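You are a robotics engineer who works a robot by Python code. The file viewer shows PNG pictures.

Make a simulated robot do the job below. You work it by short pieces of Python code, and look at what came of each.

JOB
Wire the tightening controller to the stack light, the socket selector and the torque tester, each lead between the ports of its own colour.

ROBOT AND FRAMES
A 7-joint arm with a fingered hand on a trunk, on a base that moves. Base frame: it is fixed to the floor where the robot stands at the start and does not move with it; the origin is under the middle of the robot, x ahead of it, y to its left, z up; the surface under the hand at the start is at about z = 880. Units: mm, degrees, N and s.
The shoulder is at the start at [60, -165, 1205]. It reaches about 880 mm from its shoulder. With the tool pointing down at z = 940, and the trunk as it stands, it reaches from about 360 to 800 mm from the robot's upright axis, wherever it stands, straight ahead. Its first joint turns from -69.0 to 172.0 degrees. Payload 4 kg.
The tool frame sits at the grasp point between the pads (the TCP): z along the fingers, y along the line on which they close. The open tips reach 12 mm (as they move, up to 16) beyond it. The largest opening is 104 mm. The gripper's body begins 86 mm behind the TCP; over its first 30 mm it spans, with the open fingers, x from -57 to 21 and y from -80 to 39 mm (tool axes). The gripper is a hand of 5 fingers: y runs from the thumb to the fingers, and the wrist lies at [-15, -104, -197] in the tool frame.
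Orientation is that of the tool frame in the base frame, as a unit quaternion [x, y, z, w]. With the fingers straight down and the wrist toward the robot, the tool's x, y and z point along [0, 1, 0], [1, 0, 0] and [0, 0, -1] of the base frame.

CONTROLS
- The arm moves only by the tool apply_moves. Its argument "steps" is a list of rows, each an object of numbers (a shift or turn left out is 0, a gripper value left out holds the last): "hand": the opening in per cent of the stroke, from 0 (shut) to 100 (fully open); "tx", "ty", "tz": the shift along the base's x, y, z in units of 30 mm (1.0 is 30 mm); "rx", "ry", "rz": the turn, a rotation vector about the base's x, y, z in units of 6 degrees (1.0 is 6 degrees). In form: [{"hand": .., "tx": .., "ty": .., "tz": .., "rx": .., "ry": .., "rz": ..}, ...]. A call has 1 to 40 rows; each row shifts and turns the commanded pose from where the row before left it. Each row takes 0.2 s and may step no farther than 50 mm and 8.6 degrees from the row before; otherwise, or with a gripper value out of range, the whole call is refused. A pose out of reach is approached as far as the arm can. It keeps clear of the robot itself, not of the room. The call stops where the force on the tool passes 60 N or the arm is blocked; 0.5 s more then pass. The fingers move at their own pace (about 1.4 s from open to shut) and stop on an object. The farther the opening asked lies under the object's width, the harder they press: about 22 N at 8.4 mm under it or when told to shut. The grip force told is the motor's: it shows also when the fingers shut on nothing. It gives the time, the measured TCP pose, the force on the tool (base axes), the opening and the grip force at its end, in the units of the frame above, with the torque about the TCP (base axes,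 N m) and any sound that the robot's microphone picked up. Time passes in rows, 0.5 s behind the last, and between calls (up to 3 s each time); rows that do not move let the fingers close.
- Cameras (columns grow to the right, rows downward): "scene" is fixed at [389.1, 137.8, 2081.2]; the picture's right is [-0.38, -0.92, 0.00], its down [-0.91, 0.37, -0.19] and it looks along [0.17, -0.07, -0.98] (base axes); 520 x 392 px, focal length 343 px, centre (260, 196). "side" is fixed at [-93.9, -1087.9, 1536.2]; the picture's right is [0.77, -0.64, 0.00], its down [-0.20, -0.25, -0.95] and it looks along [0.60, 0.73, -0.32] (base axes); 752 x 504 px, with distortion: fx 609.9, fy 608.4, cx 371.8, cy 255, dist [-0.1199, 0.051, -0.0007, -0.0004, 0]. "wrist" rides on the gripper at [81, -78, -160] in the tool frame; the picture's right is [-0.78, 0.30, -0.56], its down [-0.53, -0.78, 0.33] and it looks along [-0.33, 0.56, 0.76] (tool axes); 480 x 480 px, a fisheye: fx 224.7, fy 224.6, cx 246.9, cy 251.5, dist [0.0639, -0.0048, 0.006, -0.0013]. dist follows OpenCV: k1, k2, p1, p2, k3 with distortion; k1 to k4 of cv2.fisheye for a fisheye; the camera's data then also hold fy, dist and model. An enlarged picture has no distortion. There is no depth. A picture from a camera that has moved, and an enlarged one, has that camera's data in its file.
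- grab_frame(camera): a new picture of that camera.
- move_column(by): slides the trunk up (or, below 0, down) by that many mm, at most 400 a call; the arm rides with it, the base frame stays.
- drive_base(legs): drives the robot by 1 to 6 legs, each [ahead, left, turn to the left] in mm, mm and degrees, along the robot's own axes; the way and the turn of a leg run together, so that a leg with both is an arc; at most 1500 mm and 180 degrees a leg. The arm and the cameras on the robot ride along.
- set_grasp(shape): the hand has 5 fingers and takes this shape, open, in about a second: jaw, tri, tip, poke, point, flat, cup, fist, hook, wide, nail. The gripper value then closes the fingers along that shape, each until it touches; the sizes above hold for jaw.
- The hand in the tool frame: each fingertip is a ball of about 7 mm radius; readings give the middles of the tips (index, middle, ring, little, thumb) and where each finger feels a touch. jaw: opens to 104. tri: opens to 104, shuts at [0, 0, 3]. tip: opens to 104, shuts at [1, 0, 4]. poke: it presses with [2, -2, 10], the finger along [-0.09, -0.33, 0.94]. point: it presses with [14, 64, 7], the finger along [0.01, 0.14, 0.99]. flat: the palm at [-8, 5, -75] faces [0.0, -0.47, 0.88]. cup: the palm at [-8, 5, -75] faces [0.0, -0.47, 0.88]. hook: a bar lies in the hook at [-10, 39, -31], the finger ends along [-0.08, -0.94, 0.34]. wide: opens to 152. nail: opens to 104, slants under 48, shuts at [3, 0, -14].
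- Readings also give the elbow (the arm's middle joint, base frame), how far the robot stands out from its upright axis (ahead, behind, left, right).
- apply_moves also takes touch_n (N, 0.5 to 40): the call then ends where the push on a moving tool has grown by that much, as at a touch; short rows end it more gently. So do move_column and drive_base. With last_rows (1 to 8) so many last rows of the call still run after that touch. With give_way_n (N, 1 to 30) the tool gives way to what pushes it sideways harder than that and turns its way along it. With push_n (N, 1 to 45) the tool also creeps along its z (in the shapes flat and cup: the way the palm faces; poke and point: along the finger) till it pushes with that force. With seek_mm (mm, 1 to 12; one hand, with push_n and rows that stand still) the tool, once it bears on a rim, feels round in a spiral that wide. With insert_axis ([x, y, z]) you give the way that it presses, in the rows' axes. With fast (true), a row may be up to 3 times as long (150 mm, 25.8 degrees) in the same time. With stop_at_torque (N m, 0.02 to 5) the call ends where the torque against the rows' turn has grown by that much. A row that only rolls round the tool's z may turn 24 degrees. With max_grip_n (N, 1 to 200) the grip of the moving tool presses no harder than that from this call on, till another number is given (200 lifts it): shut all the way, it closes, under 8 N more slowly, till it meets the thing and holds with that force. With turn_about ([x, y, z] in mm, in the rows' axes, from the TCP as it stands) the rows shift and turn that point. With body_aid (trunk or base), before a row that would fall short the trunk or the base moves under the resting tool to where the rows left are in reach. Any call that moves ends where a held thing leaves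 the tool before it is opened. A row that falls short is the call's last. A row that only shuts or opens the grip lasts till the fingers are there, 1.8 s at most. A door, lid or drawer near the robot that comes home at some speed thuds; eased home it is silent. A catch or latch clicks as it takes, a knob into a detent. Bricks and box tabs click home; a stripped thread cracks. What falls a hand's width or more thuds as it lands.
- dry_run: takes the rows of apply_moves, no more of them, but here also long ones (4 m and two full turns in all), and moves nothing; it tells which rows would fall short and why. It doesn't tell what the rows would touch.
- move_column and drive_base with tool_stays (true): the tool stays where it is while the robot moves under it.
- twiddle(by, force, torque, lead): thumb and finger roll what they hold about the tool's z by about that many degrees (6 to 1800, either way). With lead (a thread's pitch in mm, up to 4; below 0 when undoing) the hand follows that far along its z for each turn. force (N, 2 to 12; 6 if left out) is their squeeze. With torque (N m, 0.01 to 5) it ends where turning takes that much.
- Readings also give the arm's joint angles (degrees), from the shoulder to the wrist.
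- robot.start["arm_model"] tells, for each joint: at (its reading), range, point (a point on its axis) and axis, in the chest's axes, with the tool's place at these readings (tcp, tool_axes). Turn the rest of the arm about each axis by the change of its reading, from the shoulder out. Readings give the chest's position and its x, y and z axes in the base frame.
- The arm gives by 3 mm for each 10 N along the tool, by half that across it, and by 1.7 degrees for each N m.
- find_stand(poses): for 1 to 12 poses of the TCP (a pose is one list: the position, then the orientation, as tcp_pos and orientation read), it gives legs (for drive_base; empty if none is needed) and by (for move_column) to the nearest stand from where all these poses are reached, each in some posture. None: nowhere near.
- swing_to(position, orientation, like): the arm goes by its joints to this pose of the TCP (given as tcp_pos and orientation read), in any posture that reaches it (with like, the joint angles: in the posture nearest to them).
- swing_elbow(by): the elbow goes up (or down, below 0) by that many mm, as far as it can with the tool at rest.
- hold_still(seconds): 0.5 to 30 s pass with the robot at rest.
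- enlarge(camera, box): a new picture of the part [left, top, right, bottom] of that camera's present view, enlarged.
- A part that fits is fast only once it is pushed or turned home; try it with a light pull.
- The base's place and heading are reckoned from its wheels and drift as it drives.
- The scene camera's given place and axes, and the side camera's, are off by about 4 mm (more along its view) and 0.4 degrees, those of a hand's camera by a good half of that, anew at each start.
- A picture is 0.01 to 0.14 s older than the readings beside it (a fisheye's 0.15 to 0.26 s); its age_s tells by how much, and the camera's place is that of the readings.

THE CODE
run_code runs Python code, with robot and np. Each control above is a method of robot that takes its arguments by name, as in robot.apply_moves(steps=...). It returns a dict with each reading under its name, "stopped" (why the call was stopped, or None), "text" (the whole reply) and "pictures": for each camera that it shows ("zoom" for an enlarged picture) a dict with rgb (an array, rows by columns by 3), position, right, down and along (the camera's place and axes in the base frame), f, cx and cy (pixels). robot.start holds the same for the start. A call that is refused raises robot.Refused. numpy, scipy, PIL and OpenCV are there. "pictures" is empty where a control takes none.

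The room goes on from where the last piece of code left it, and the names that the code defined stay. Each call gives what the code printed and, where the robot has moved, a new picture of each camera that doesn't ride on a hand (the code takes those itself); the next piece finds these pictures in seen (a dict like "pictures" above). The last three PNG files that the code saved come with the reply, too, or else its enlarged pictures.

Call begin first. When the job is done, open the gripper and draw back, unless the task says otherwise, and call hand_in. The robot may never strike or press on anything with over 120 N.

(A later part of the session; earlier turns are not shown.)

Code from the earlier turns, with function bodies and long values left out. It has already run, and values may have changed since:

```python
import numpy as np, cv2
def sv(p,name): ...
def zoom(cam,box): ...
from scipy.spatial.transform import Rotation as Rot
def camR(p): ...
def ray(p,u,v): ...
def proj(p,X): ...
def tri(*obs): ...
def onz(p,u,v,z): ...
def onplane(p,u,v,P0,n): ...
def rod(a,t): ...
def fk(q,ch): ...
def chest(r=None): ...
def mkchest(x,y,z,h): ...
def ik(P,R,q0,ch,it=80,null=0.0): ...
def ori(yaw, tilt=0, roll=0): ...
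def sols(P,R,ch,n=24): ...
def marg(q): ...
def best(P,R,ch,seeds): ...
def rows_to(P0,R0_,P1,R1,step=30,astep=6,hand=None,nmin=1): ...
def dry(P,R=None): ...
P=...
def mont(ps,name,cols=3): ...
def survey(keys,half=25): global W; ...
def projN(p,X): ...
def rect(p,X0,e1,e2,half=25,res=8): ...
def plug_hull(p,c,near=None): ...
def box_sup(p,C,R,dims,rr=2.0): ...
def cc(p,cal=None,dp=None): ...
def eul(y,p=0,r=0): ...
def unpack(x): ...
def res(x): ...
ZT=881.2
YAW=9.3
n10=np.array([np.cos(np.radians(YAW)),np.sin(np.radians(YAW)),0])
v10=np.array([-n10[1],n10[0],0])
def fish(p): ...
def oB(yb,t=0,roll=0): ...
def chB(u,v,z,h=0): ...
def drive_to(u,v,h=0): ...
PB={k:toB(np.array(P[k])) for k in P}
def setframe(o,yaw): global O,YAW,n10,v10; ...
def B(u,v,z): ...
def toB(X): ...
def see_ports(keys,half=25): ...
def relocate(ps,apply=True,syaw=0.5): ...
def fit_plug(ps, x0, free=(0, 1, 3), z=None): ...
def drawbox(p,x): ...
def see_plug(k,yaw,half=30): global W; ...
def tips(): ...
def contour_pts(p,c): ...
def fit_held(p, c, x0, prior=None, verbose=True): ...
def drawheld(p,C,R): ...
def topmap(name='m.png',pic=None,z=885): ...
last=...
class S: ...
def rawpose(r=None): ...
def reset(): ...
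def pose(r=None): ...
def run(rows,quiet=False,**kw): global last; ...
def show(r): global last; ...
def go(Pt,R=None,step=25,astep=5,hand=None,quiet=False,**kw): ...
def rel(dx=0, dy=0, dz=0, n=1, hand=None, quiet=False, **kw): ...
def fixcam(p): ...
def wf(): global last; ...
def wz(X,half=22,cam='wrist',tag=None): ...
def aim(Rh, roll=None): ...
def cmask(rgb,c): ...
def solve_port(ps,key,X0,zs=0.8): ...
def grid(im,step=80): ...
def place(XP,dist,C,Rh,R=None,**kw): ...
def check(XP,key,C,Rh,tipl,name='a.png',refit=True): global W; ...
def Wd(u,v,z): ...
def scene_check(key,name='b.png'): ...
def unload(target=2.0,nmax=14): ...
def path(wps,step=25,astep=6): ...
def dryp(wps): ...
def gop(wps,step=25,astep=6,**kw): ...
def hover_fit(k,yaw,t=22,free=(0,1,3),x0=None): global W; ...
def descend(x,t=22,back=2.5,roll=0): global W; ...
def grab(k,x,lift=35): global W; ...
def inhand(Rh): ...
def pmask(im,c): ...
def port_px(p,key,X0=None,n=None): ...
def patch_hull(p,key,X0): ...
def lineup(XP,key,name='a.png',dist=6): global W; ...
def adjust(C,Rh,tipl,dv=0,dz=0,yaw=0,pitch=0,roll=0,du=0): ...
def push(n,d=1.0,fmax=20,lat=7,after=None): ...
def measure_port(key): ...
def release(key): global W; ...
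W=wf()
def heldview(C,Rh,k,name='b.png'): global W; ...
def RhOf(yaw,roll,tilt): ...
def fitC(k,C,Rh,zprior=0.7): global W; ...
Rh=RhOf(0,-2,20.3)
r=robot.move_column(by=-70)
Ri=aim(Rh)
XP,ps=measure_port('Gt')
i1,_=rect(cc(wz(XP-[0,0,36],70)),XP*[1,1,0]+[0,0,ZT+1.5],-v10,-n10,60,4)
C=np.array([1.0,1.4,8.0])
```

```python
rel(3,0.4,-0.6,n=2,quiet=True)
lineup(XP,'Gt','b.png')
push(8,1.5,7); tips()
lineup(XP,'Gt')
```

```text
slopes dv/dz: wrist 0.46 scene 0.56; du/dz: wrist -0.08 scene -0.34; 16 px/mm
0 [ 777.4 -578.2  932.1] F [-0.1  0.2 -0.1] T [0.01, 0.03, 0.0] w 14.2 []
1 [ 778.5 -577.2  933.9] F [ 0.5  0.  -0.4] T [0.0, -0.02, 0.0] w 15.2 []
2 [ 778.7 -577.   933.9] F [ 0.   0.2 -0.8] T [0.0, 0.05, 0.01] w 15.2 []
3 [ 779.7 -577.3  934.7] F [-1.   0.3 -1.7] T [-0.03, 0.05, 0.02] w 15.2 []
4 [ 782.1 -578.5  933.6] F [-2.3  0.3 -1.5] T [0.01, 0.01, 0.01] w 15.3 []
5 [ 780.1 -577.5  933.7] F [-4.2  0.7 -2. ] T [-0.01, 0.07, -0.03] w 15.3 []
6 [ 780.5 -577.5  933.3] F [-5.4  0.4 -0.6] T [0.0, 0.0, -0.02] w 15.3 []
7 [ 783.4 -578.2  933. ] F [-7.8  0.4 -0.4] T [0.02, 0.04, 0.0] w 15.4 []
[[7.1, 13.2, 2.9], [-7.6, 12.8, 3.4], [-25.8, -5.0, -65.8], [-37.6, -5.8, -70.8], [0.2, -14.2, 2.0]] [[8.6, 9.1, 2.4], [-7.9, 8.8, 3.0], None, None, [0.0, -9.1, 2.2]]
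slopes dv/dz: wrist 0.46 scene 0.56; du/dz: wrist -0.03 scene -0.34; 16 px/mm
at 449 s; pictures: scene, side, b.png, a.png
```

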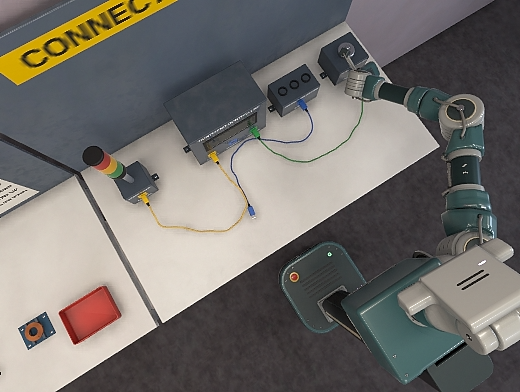

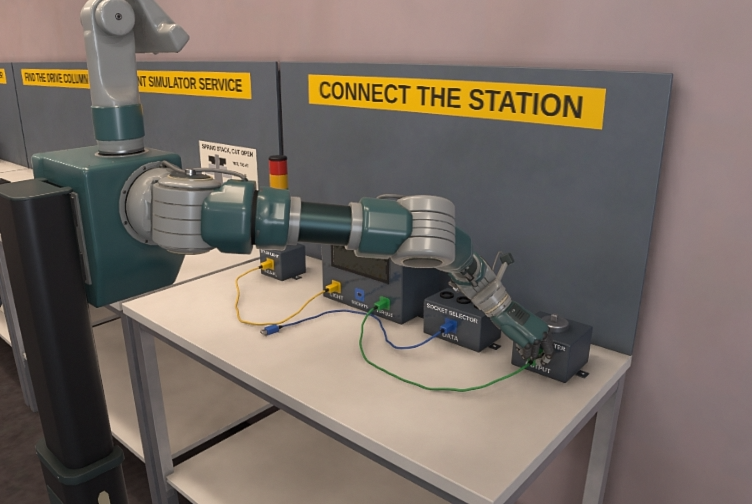

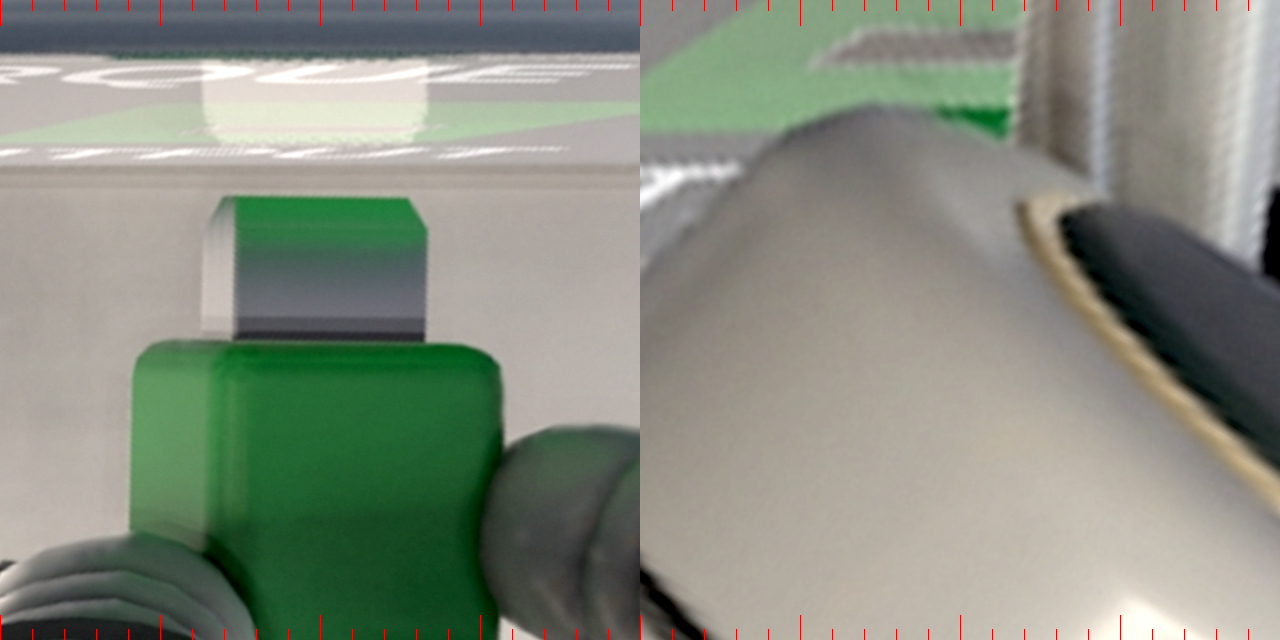

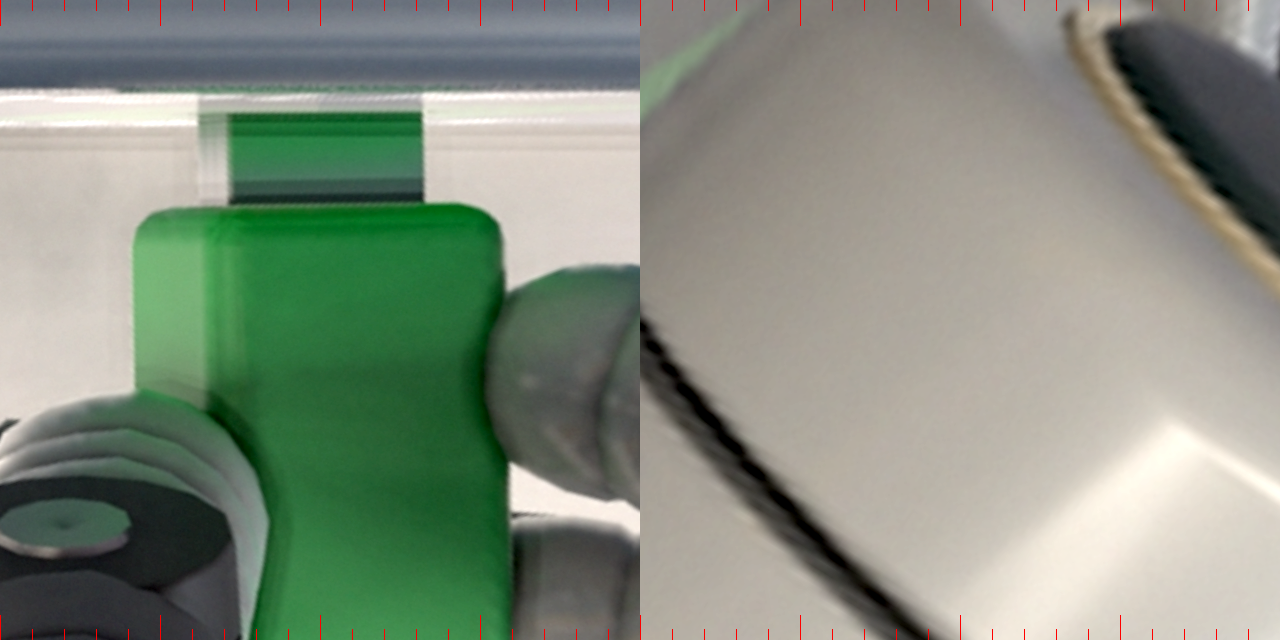

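```python
push(10,1.2,19,after=2); tips()
lineup(XP,'Gt','b.png')
```

```text
0 [ 783.9 -578.2  932.9] F [-8.8  1.3  0.4] T [-0.04, 0.07, -0.04] w 15.0 []
1 [ 784.  -578.2  935. ] F [-10.4   1.1   0.5] T [-0.02, 0.1, 0.0] w 15.0 []
2 [ 784.4 -578.1  935.2] F [-11.3   1.    0.2] T [0.01, 0.05, 0.0] w 15.0 []
3 [ 785.8 -578.3  935.3] F [-13.8   1.4   0.8] T [-0.03, 0.08, 0.03] w 15.0 []
4 [ 789.1 -579.7  933.6] F [-11.5   2.2   0.1] T [-0.02, 0.04, 0.02] w 15.8 ['heard: snap']
5 [ 789.3 -580.   933.6] F [-12.6   2.4  -0.2] T [0.0, 0.06, 0.01] w 15.8 []
6 [ 789.4 -580.   933.5] F [-13.7   2.7   0.6] T [0.0, 0.06, 0.09] w 15.8 []
[[7.1, 13.2, 2.9], [-7.6, 12.8, 3.4], [-25.8, -5.0, -65.8], [-37.6, -5.8, -70.8], [0.2, -14.2, 2.0]] [[7.2, 8.9, 3.1], [-8.3, 9.1, 2.2], None, None, [0.2, -9.4, 1.9]]
slopes dv/dz: wrist 0.45 scene 0.56; du/dz: wrist 0.00 scene -0.34; 16 px/mm
at 454 s; pictures: scene, side, b.png
```

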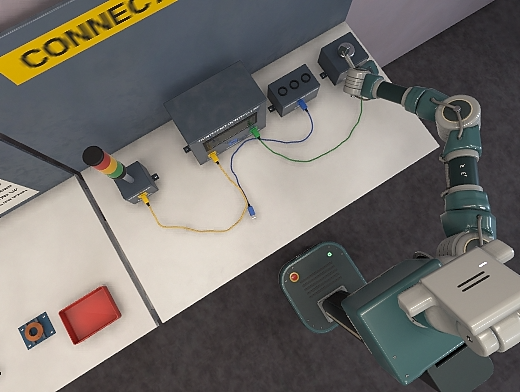

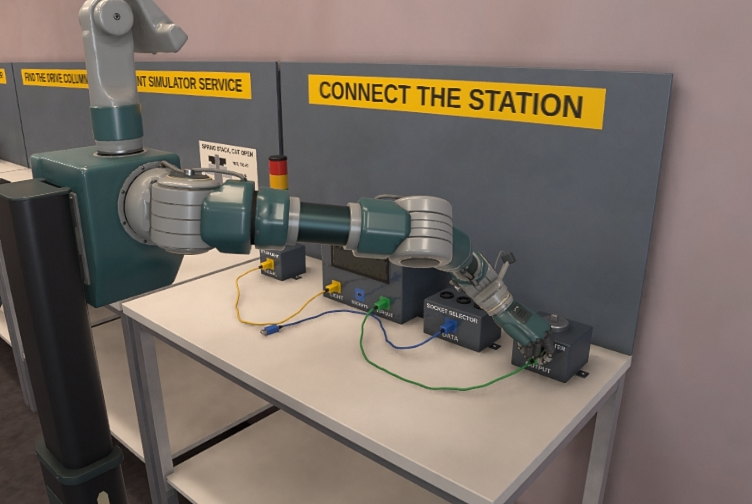

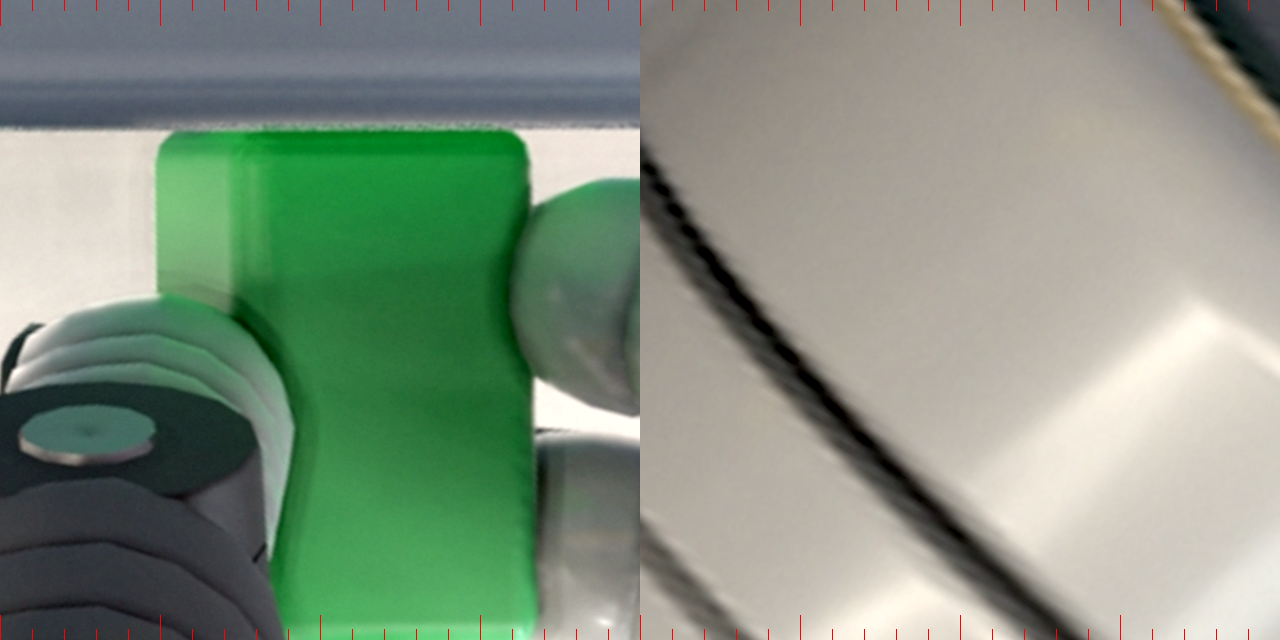

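```python
release('Gt')
go(B(560,-560,1080),oB(0,15))
r=drive_to(120,170); reset()
go(B(640,-120,1030),oB(30,10)); ps=see_ports(['Bc'],30)
go(B(620,-60,1000),oB(75,0)); ps+=see_ports(['Bc'],30)
relocate(ps,syaw=0.1)
PB['b1']=np.array([568,3,889.2]); P['b1']=B(*PB['b1'])
go(B(600,-70,990),oB(75,0))
W=wf(); p=wz(P['b1'],55,tag='b1'); sv(np.hstack([W['rgb'],p['rgb'],wz(Wd(580,10,895),25,'side')['rgb'][:480]]),'b.png')
ch=chest()
s2=[np.array([80,50,-100,90,90,-60,j]) for j in(-70,0,70,150)]
for X,yb,t in [((570,3,895),173,21),((540,-70,1020),173,21),((540,-70,1020),130,21),((550,-70,1020),90,21),((580,-70,1020),45,21),((680,-69,971),0,21),((790,-69,933),0,21)]:
    q=best(B(*X),oB(yb,t),ch,s2); print(X,yb,None if q is None else (q.round(0),marg(q).round(0),toB(fk(q,ch)[2][3]).round(0)))
```

```text
[ 789.3 -580.   933.3] [-12.7   2.3   0.6] None
[ 788.8 -579.7  933.2] [-8.3  0.6 -0.4] None
!! off the command by [-0.72  1.53 -3.14] [0.15 0.22 0.12] ['stands out: [691.0, 240.0, 240.0, 478.0]', 'chest position: [144.7, -131.3, 1317.9]', 'chest axes: [[0.9868, 0.162, -0.0022], [-0.162, 0.9868, 0.0034], [0.0028, -0.003, 1.0]]']
[ 788.7 -576.7  932.3] [-5.7  0.  -0.8] None
[ 786.9 -577.6  931.9] [-1.5  0.2 -2.3] None
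[ 786.7 -577.1  932. ] [ 1.1  0.1 -3.1] None
[ 785.2 -577.9  932.1] [ 3.2  0.2 -2.6] None
0 [ 785.3 -578.   932.2] F [ 2.7  1.3 -3.1] T [-0.03, 0.01, 0.02] w 14.7 []
t 461.5 B [ 785.3 -577.6  934. ] yaw/roll/tilt [ 0.2 -2.  20.4] Fb [-0.8 -0.5  0.9] w 40.1 g 0.1 J [  83   43 -117   64 -129   65  -40]  
t 463.2 B [ 772.7 -578.7  957.6] yaw/roll/tilt [ 0.2 -2.  20.4] Fb [-0.4  0.4 -0.5] w 40.4 g 0.2 J [  88   46 -120   71 -128   68  -38]  
t 465.7 B [ 706.7 -579.  1006.5] yaw/roll/tilt [ 0.2 -2.  20.4] Fb [-0.3  0.7  0.2] w 40.4 g 0.0 J [  96   59 -121   93 -132   77  -36]  
t 468.2 B [ 559.4 -560.4 1081. ] yaw/roll/tilt [ 0.1 -0.2 14.9] Fb [ 0.1 -1.1  0.6] w 40.4 g 0.1 J [ 105   81 -116  124 -131   96  -41]  
[[4.778970537416517, 321.8278260176937, 0]]
t 470.8 B [ 565.2 -240.6 1079.9] yaw/roll/tilt [ 0.2 -0.3 15. ] Fb [0.1 1.2 0.1] w 40.4 g 0.0 J [ 105   81 -116  124 -131   96  -41]  
[92.0, 188.8, 9.6] [97.4, 182.4, 1318.7] [462.0, 240.0, 240.0, 573.0]
t 472.6 B [ 640.5 -121.4 1031.9] yaw/roll/tilt [30.2  0.3 10.1] Fb [0.  0.1 0.2] w 40.4 g 0.1 J [  99   62 -118  118 -133   82  -52]  
t 476.2 B [622.8 -59.5 999.6] yaw/roll/tilt [75.  -0.2  0. ] Fb [ 0.8 -0.4 -0.1] w 40.4 g 0.0 J [  99   62 -124  122 -142   63  -85]  
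shift [-1.26  1.73  1.12  0.  ] res [0.97 1.16]
t 477.5 B [600.2 -70.1 989.5] yaw/roll/tilt [74.8 -0.2  0. ] Fb [-0.1 -0.6 -0.2] w 40.4 g 0.1 J [  97   65 -125  126 -146   64  -84]  
(570, 3, 895) 173 (array([ 47.,  49., -65.,  81., 108., -73., -59.]), np.float64(42.0), array([ 363., -245., 1158.]))
(540, -70, 1020) 173 (array([ 58.,  66., -68.,  94., 119., -80., -56.]), np.float64(35.0), array([ 318., -306., 1240.]))
(540, -70, 1020) 130 (array([ 59.,  83., -77., 112., 114., -44., -22.]), np.float64(32.0), array([ 238., -337., 1288.]))
(550, -70, 1020) 90 (array([ 58.,  89., -82., 128.,  54., -33.,  62.]), np.float64(16.0), array([ 207., -342., 1304.]))
(580, -70, 1020) 45 (array([ 54.,  74., -77., 135.,  26., -78., 121.]), np.float64(9.0), array([ 278., -323., 1253.]))
(680, -69, 971) 0 (array([  54.,   43.,  -71.,  102.,   26., -108.,  147.]), np.float64(7.0), array([ 400., -219., 1166.]))
(790, -69, 933) 0 (array([ 57.,  28., -68.,  71.,  20., -94., 136.]), np.float64(21.0), array([ 445., -147., 1152.]))
at 478 s; pictures: scene, side, a.png, b.png
```

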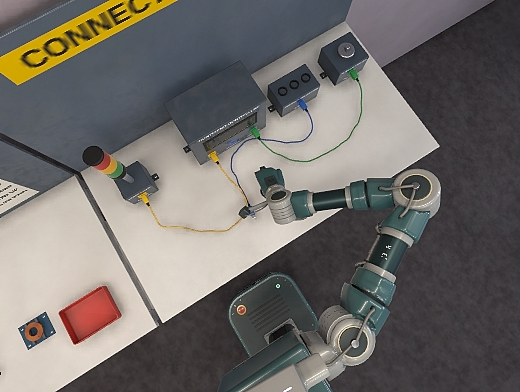

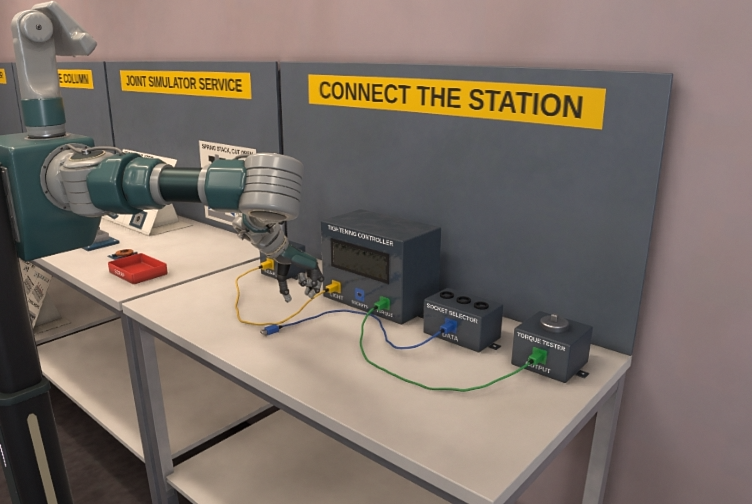

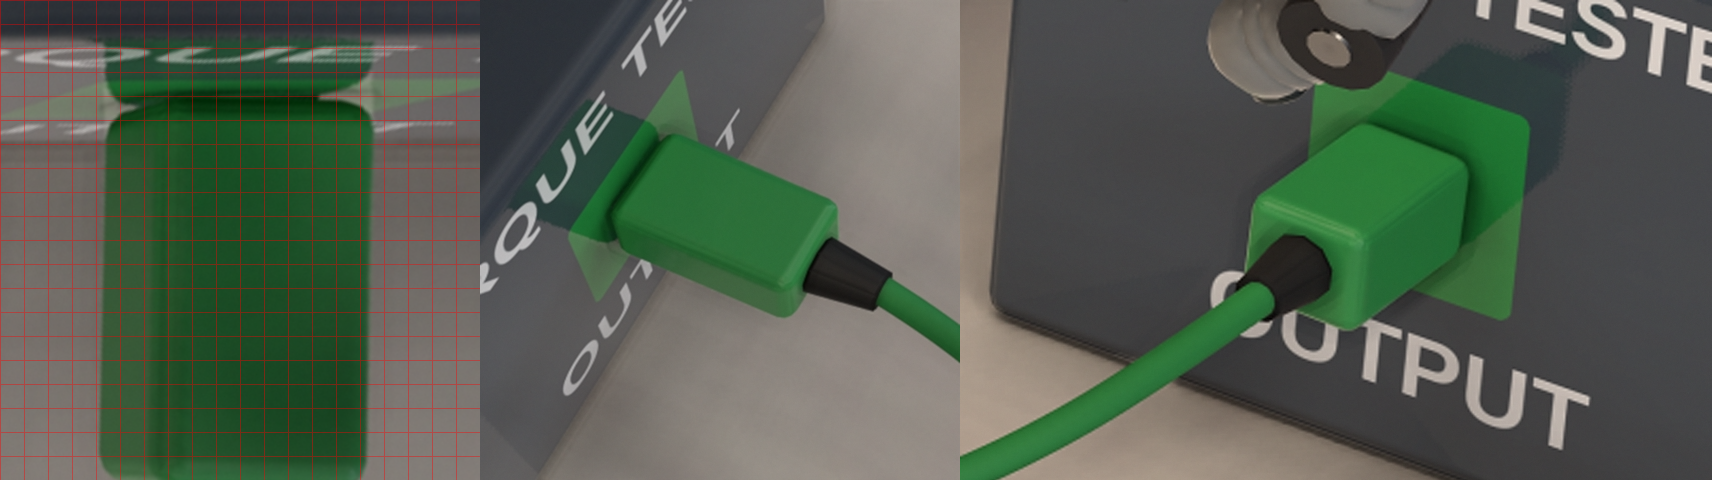

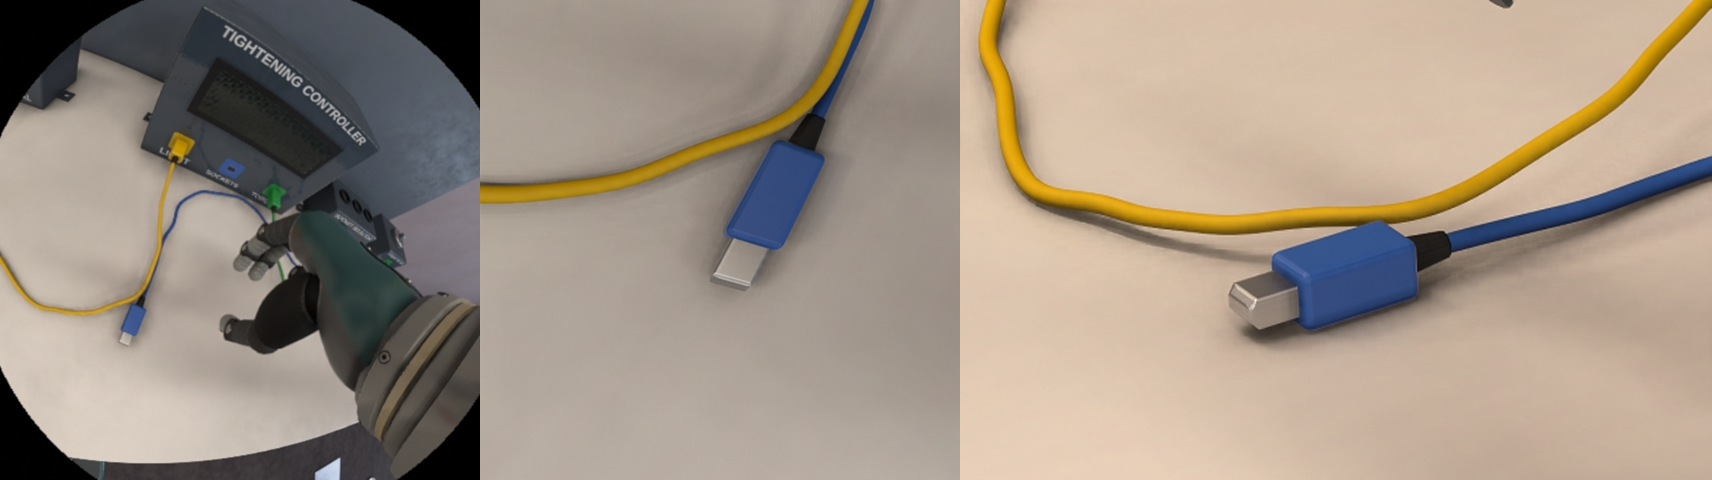

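```python
go(B(540,-160,1170),oB(80,0))
Rt=oB(173,21); Xt=B(540,-80,1150)
q=best(Xt,Rt,chest(),s2); print(q.round(0))
try:
    r=robot.swing_to(position=[float(a) for a in Xt],orientation=[float(a) for a in Rot.from_matrix(Rt).as_quat()],like=[float(a) for a in q]); show(r); reset()
except robot.Refused as e: print('refused',e)
wps=[(B(568,3,895),oB(173,21)),(B(555,-60,960),oB(173,21)),(B(580,-70,1010),oB(130,21)),(B(620,-60,1010),oB(90,21)),(B(660,-60,1000),oB(45,21)),(B(700,-69,971),oB(0,21)),(B(790,-69,933),oB(0,21))]
dryp(wps)
```

```text
t 480.3 B [ 539.8 -159.7 1168.6] yaw/roll/tilt [80.1 -0.  -0.2] Fb [-0.2  0.1  0.3] w 40.4 g 0.0 J [ 119   94 -106  134 -112   77 -129]  
[ 77.  70. -71.  96. 128. -91. -47.]
t 486.1 B [ 540.8  -80.1 1149.8] yaw/roll/tilt [173.1  -0.2  20.9] Fb [-0.7  0.8  0.9] w 40.4 g 0.1 J [ 94  71 -87  97 133 -89 -48]  
every row is in reach
at 486 s; pictures: scene, side
```

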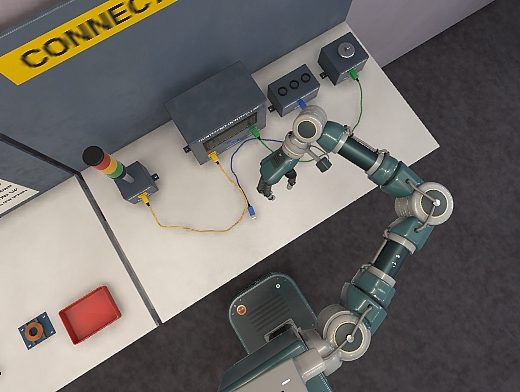

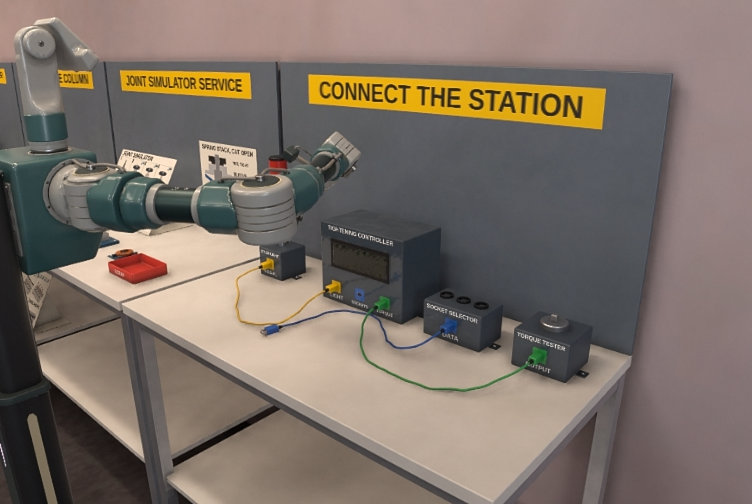

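```python
go(B(570,0,980),oB(173,21))
W=wf(); pA=wz(B(580,15,890),45,tag='b1')
p,x=hover_fit('b1',173,t=21)
pB=wz(B(580,15,890),45,tag='b1')
ims=[grid(rect(cc(pp_),B(575,15,895),-v10,-n10,40,8)[0],80) for pp_ in(pA,pB)]
sv(np.hstack(ims),'a.png'); sv(np.hstack([W['rgb'],drawbox(p,x)]),'b.png')
```

```text
t 488.6 B [569.2   1.2 979.5] yaw/roll/tilt [172.9   0.4  21.3] Fb [-0.4 -0.2  0.4] w 40.4 g 0.1 J [ 77  57 -94  92 125 -68 -54]  
t 490.9 B [586.3  -6.4 933.1] yaw/roll/tilt [172.9   0.4  21.3] Fb [-1.  -0.4 -0.1] w 39.1 g 0.0 J [ 71  53 -94  83 125 -66 -61]  
b1 flat [569.3    2.77 889.25] [169.85   0.     0.  ] 1.65
b1 free [569.44   4.   885.89] [169.56  -1.34  -0.46] 0.41
at 491 s; pictures: scene, side, a.png, b.png
```

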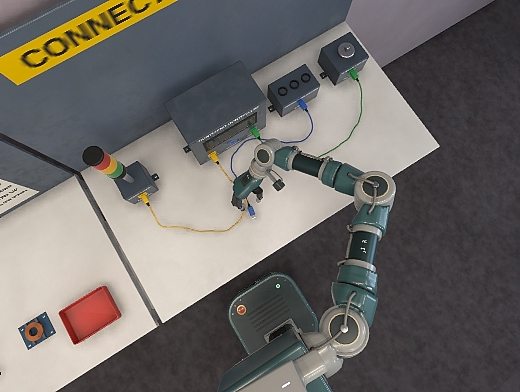

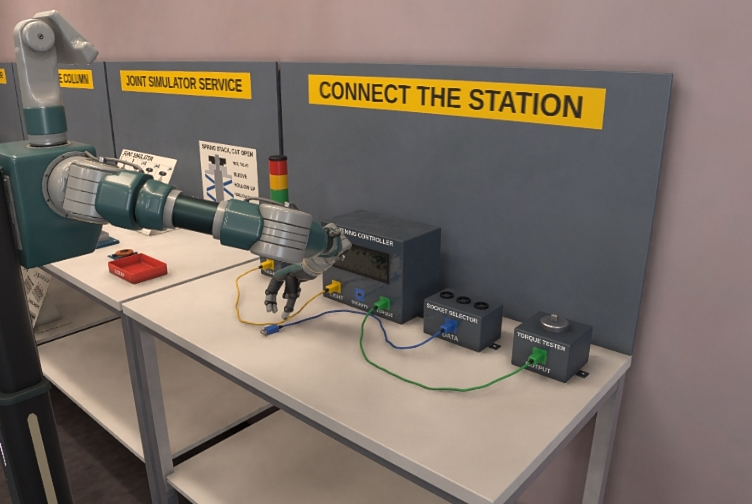

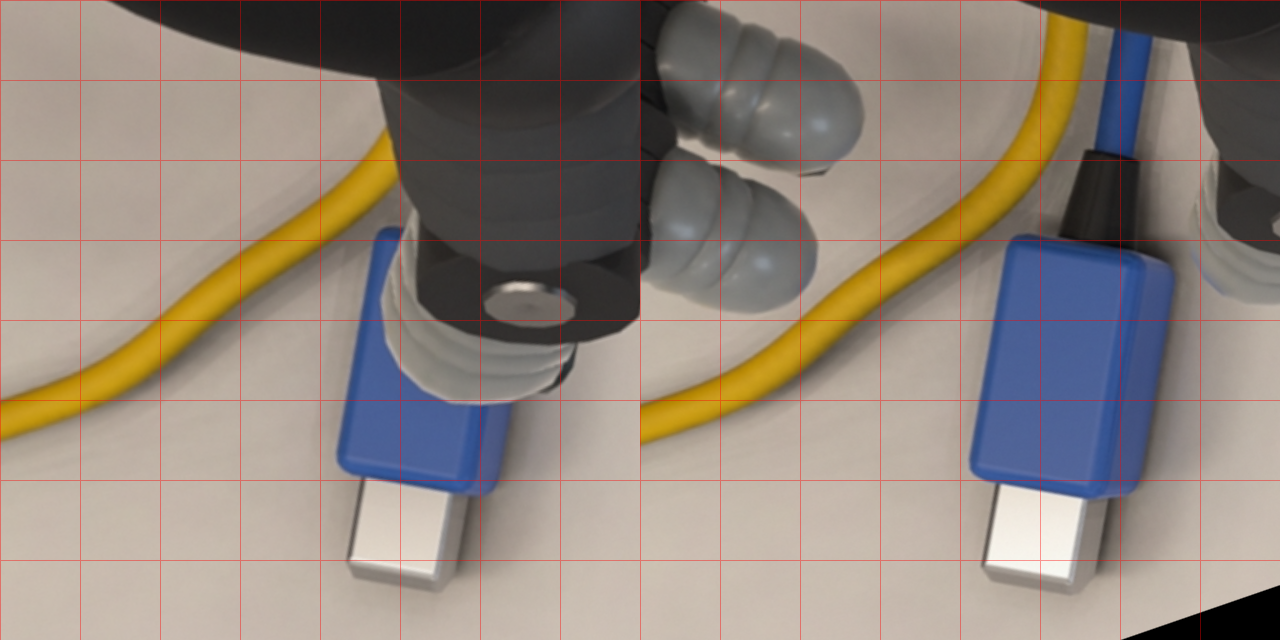

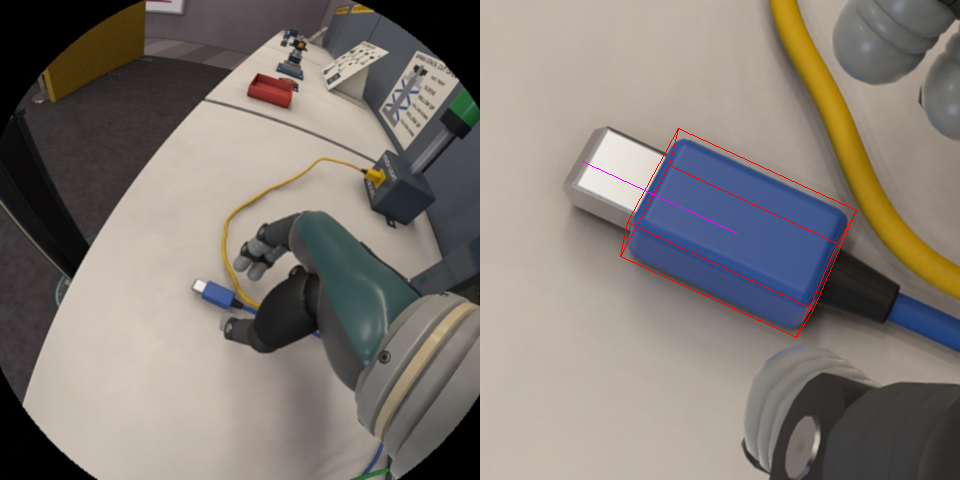

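```python
x[:2]=B(569.4,3.5,0)[:2]; t=21
R=oB(x[3]-YAW,t); ax=eul(x[3])[:,0]
G=x[:3]-3*ax-R@[0,0,3.5]; G[2]=B(0,0,ZT)[2]+8.5*np.sin(np.radians(t))+4*np.cos(np.radians(t))+7.3
G0=G+34*ax
go(G0+[0,0,28],R,hand=31,step=15)
go(G0+[0,0,6],R,step=6,touch_n=3)
r=go(G0+[0,0,-6],R,step=1,touch_n=2); print(toB(G0)); tips()
rel(dz=1.2)
W=wf(); p1=wz(x[:3],50,tag='b1'); plug_hull(p1,'b')
xx,e=fit_plug([p1],x,free=range(6)); print(toB(xx[:3]),xx[3:]-[YAW,0,0],e)
sv(np.hstack([drawbox(p1,xx),wz(Wd(560,10,890),18,'side')['rgb'][:480]]),'a.png')
```

```text
t 492.8 B [541.2   8.7 924.3] yaw/roll/tilt [169.7   0.3  21.6] Fb [-0.4  0.1 -0.3] w 30.3 g 0.1 J [ 67  58 -94  94 121 -58 -55]  
t 494.0 B [538.4   8.1 901.4] yaw/roll/tilt [169.7   0.3  21.2] Fb [-1.  -0.4  0.1] w 30.7 g 0.0 J [ 65  57 -94  92 121 -56 -57]  
t 496.7 B [539.1   6.7 894.6] yaw/roll/tilt [169.7   0.3  21.2] Fb [ 0.  -0.5  0.7] w 30.3 g 0.0 J [ 65  56 -96  91 121 -55 -58] STOP stopped in row 11: the force on the tool changed by as much as was asked; the commanded po 
[540.12   8.74 895.28]
[[9.7, 23.0, 5.7], [-8.5, 22.4, 3.9], [-25.6, -7.1, -55.7], [-36.9, -7.9, -61.8], [0.6, -24.6, 3.4]] [None, [-12.9, 20.3, 12.5], None, None, None]
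t 497.3 B [538.    8.5 895.4] yaw/roll/tilt [169.7   0.3  21.2] Fb [-0.3  0.5  1.2] w 30.1 g 0.0 J [ 65  56 -96  92 121 -55 -58]  
[601.49  69.65 713.22] [  67.74 -181.85   97.29] 4.692748933370042
at 498 s; pictures: scene, side, a.png
```

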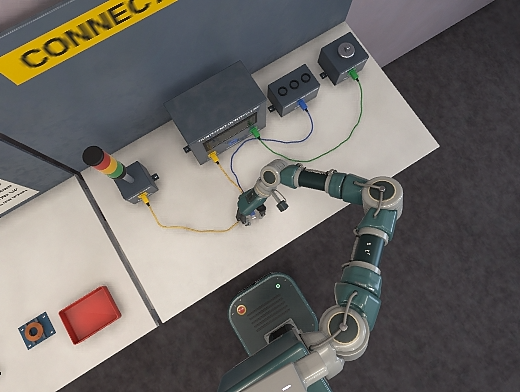

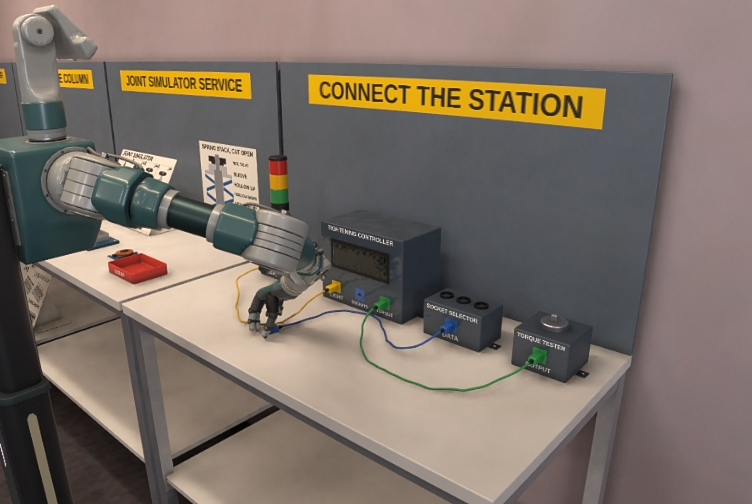

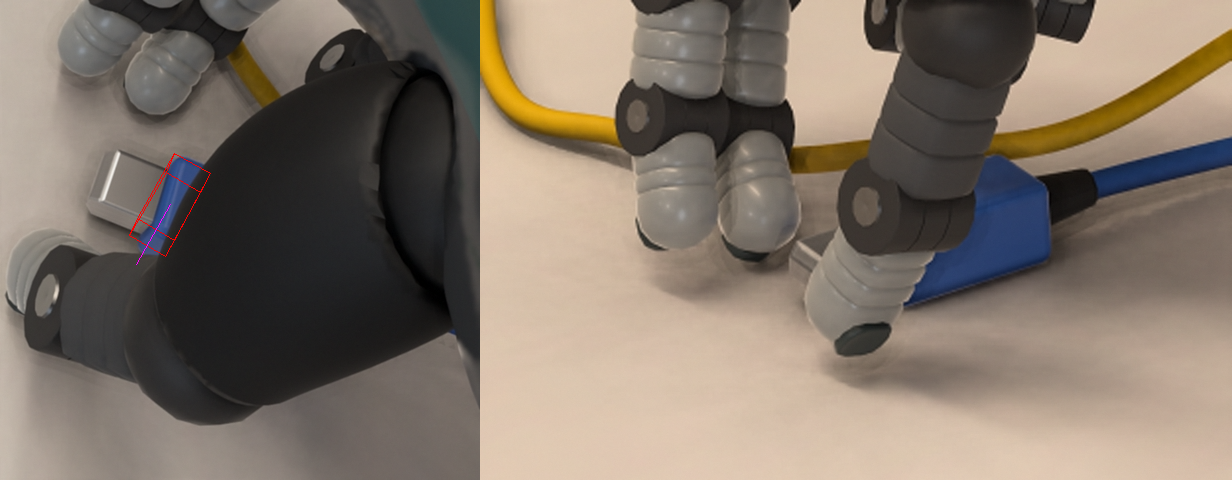

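```python
d=eul(-YAW)@(-34*ax)
rel(d[0],d[1],0,n=12,touch_n=3); tips()
W=wf(); p1=wz(x[:3],50,tag='b1'); plug_hull(p1,'b')
xx,e=fit_plug([p1],x,free=(0,1,3)); tp,tR=pose(); print(toB(xx[:3]),xx[3:]-[YAW,0,0],e,'in tool',tR.T@(xx[:3]-tp))
sv(np.hstack([drawbox(p1,xx),wz(Wd(575,10,890),18,'side')['rgb'][:480]]),'a.png')
```

```text
t 500.7 B [571.4   1.4 894.4] yaw/roll/tilt [169.7   0.3  21.2] Fb [-0.1  0.9  0.2] w 30.8 g 0.1 J [ 65  53 -93  83 123 -60 -61]  
[[9.7, 23.0, 5.7], [-8.5, 24.0, 3.7], [-25.6, -7.1, -55.7], [-36.9, -7.9, -61.8], [0.6, -24.6, 3.4]] [None, [-13.1, 22.5, 12.1], None, None, None]
[569.23   2.34 889.25] [168.74   0.     0.  ] 0.7729663919008757 in tool [0.37 0.32 6.56]
at 501 s; pictures: scene, side, a.png
```

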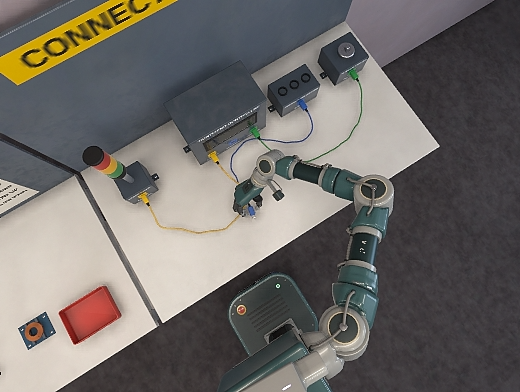

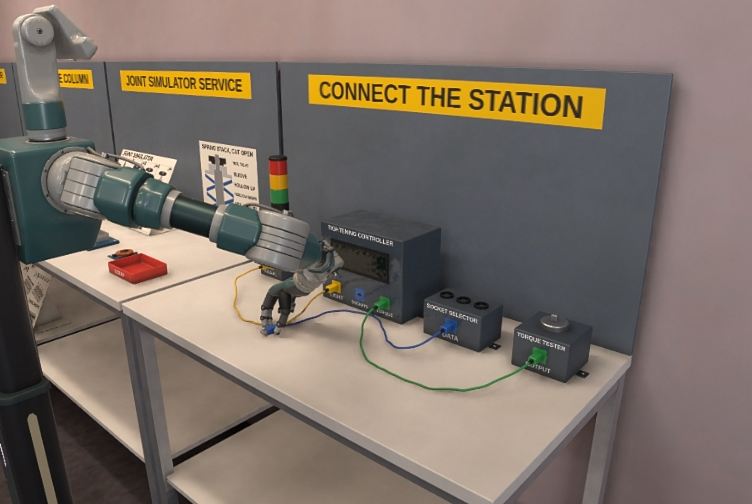

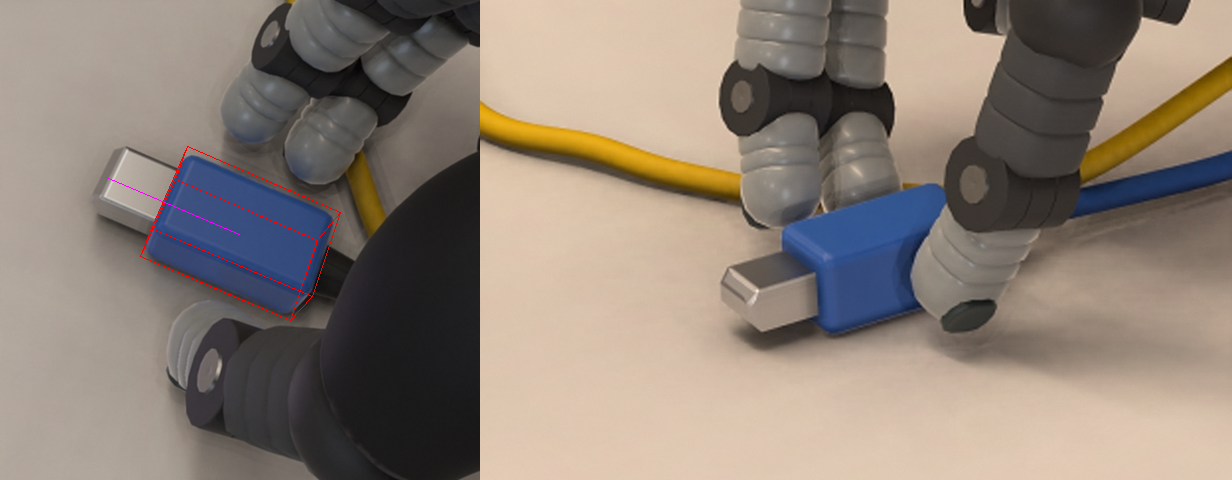

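```python
rel(1.0,-0.2,0,quiet=True)
C,Rh=grab('b1',xx,lift=12)
heldview(C,RhOf(-1,0,21),'b1','c.png')
```

```text
before [ 1.89 -0.23  7.06] 1.25
t 504.6 B [572.8   0.4 893.1] yaw/roll/tilt [169.7   0.3  21.2] Fb [-0.7  0.2  0.5] w 11.4 g 21.6 J [ 65  53 -93  83 123 -60 -61]  
[[8.7, 13.2, 3.8], [-8.6, 14.4, 3.8], [-24.8, -7.3, -58.3], [-36.0, -8.0, -64.5], [-0.6, -13.9, 3.4]] [[7.7, 9.2, 3.5], [-8.6, 9.3, 3.8], None, None, [0.4, -9.5, 2.8]]
held [0.54 1.7  8.71] rot [ 3.26  0.95 -2.08] rms 1.55
t 506.5 B [572.8   1.9 908.3] yaw/roll/tilt [169.7   0.3  21.2] Fb [-0.2  0.6  0.2] w 10.0 g 22.5 J [ 66  54 -93  85 123 -60 -59]  
[[8.4, 12.3, 3.4], [-8.6, 14.4, 3.8], [-24.4, -4.3, -65.6], [-37.3, -6.6, -70.3], [-1.2, -12.8, 2.2]] [[7.5, 8.7, 3.7], [-9.5, 10.0, 4.0], None, None, [-0.3, -9.4, 2.8]]
held [0.23 2.03 9.38] rot [ 0.53 -0.44  0.19] rms 1.54
hand yaw/roll/tilt for a level plug [-2.1 -2.9 20.1]
wrist slopes 0.41 -0.03
side dir in plug [-0.44 -0.79 -0.43]
at 508 s; pictures: scene, side, a.png, c.png
```

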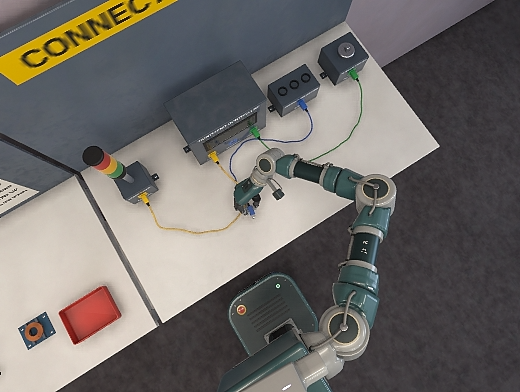

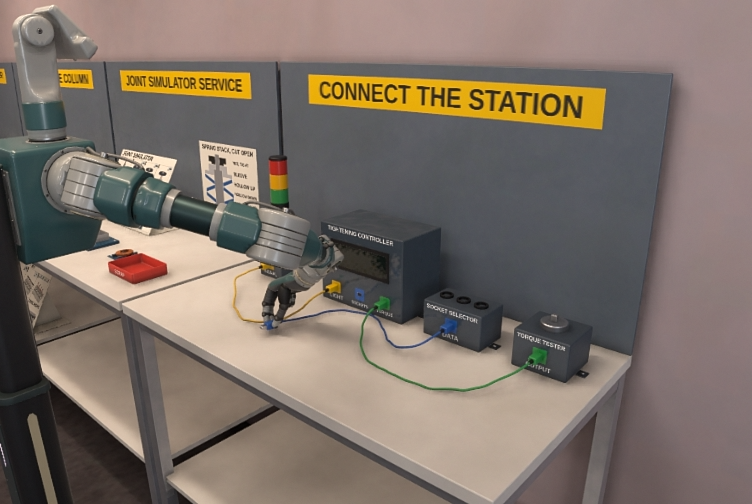

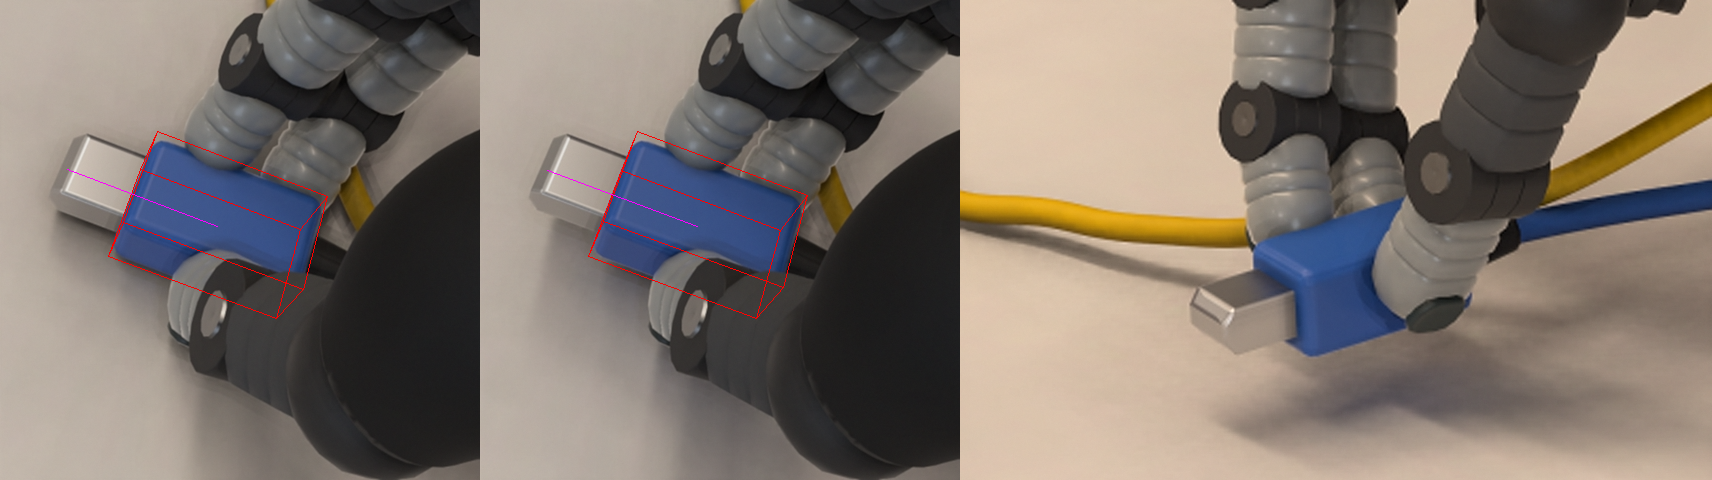

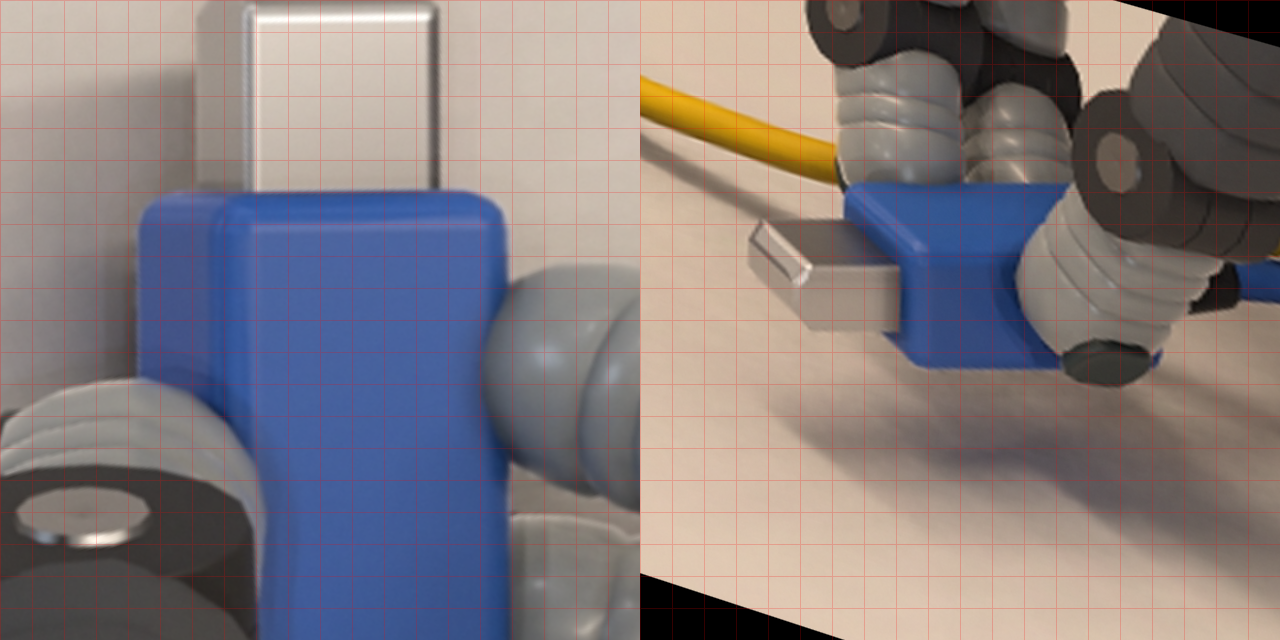

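```python
Rh=RhOf(-1.3,-0.5,21); C=fitC('b1',np.array([1.0,1.0,7.5]),Rh)
go(B(550,-60,915),oB(168,21),step=8,touch_n=3)
sv(wz(Wd(620,-30,900),50,'side'),'a.png')
gop([(B(545,-70,990),oB(160,21)),(B(570,-65,1015),oB(125,21))],step=15,astep=4)
sv(wz(Wd(620,-60,950),60,'side'),'b.png')
```

```text
C [0.74 1.39 8.15]
t 511.1 B [550.8 -58.9 916.7] yaw/roll/tilt [168.4  -0.1  21.1] Fb [-0.4 -0.  -0.3] w 10.0 g 22.0 J [ 65  62 -92  87 125 -63 -65]  
t 512.6 B [545.1 -69.9 990.5] yaw/roll/tilt [160.1   0.1  20.8] Fb [-0.1  0.4  0. ] w 9.9 g 22.2 J [ 72  71 -91  97 126 -63 -53]  
t 514.8 B [ 570.1  -63.9 1015. ] yaw/roll/tilt [125.    0.2  21. ] Fb [-0.8 -0.3  0.3] w 9.9 g 22.2 J [ 73  80 -91 110 111 -41 -14]
at 515 s; pictures: scene, side, a.png, b.png
```

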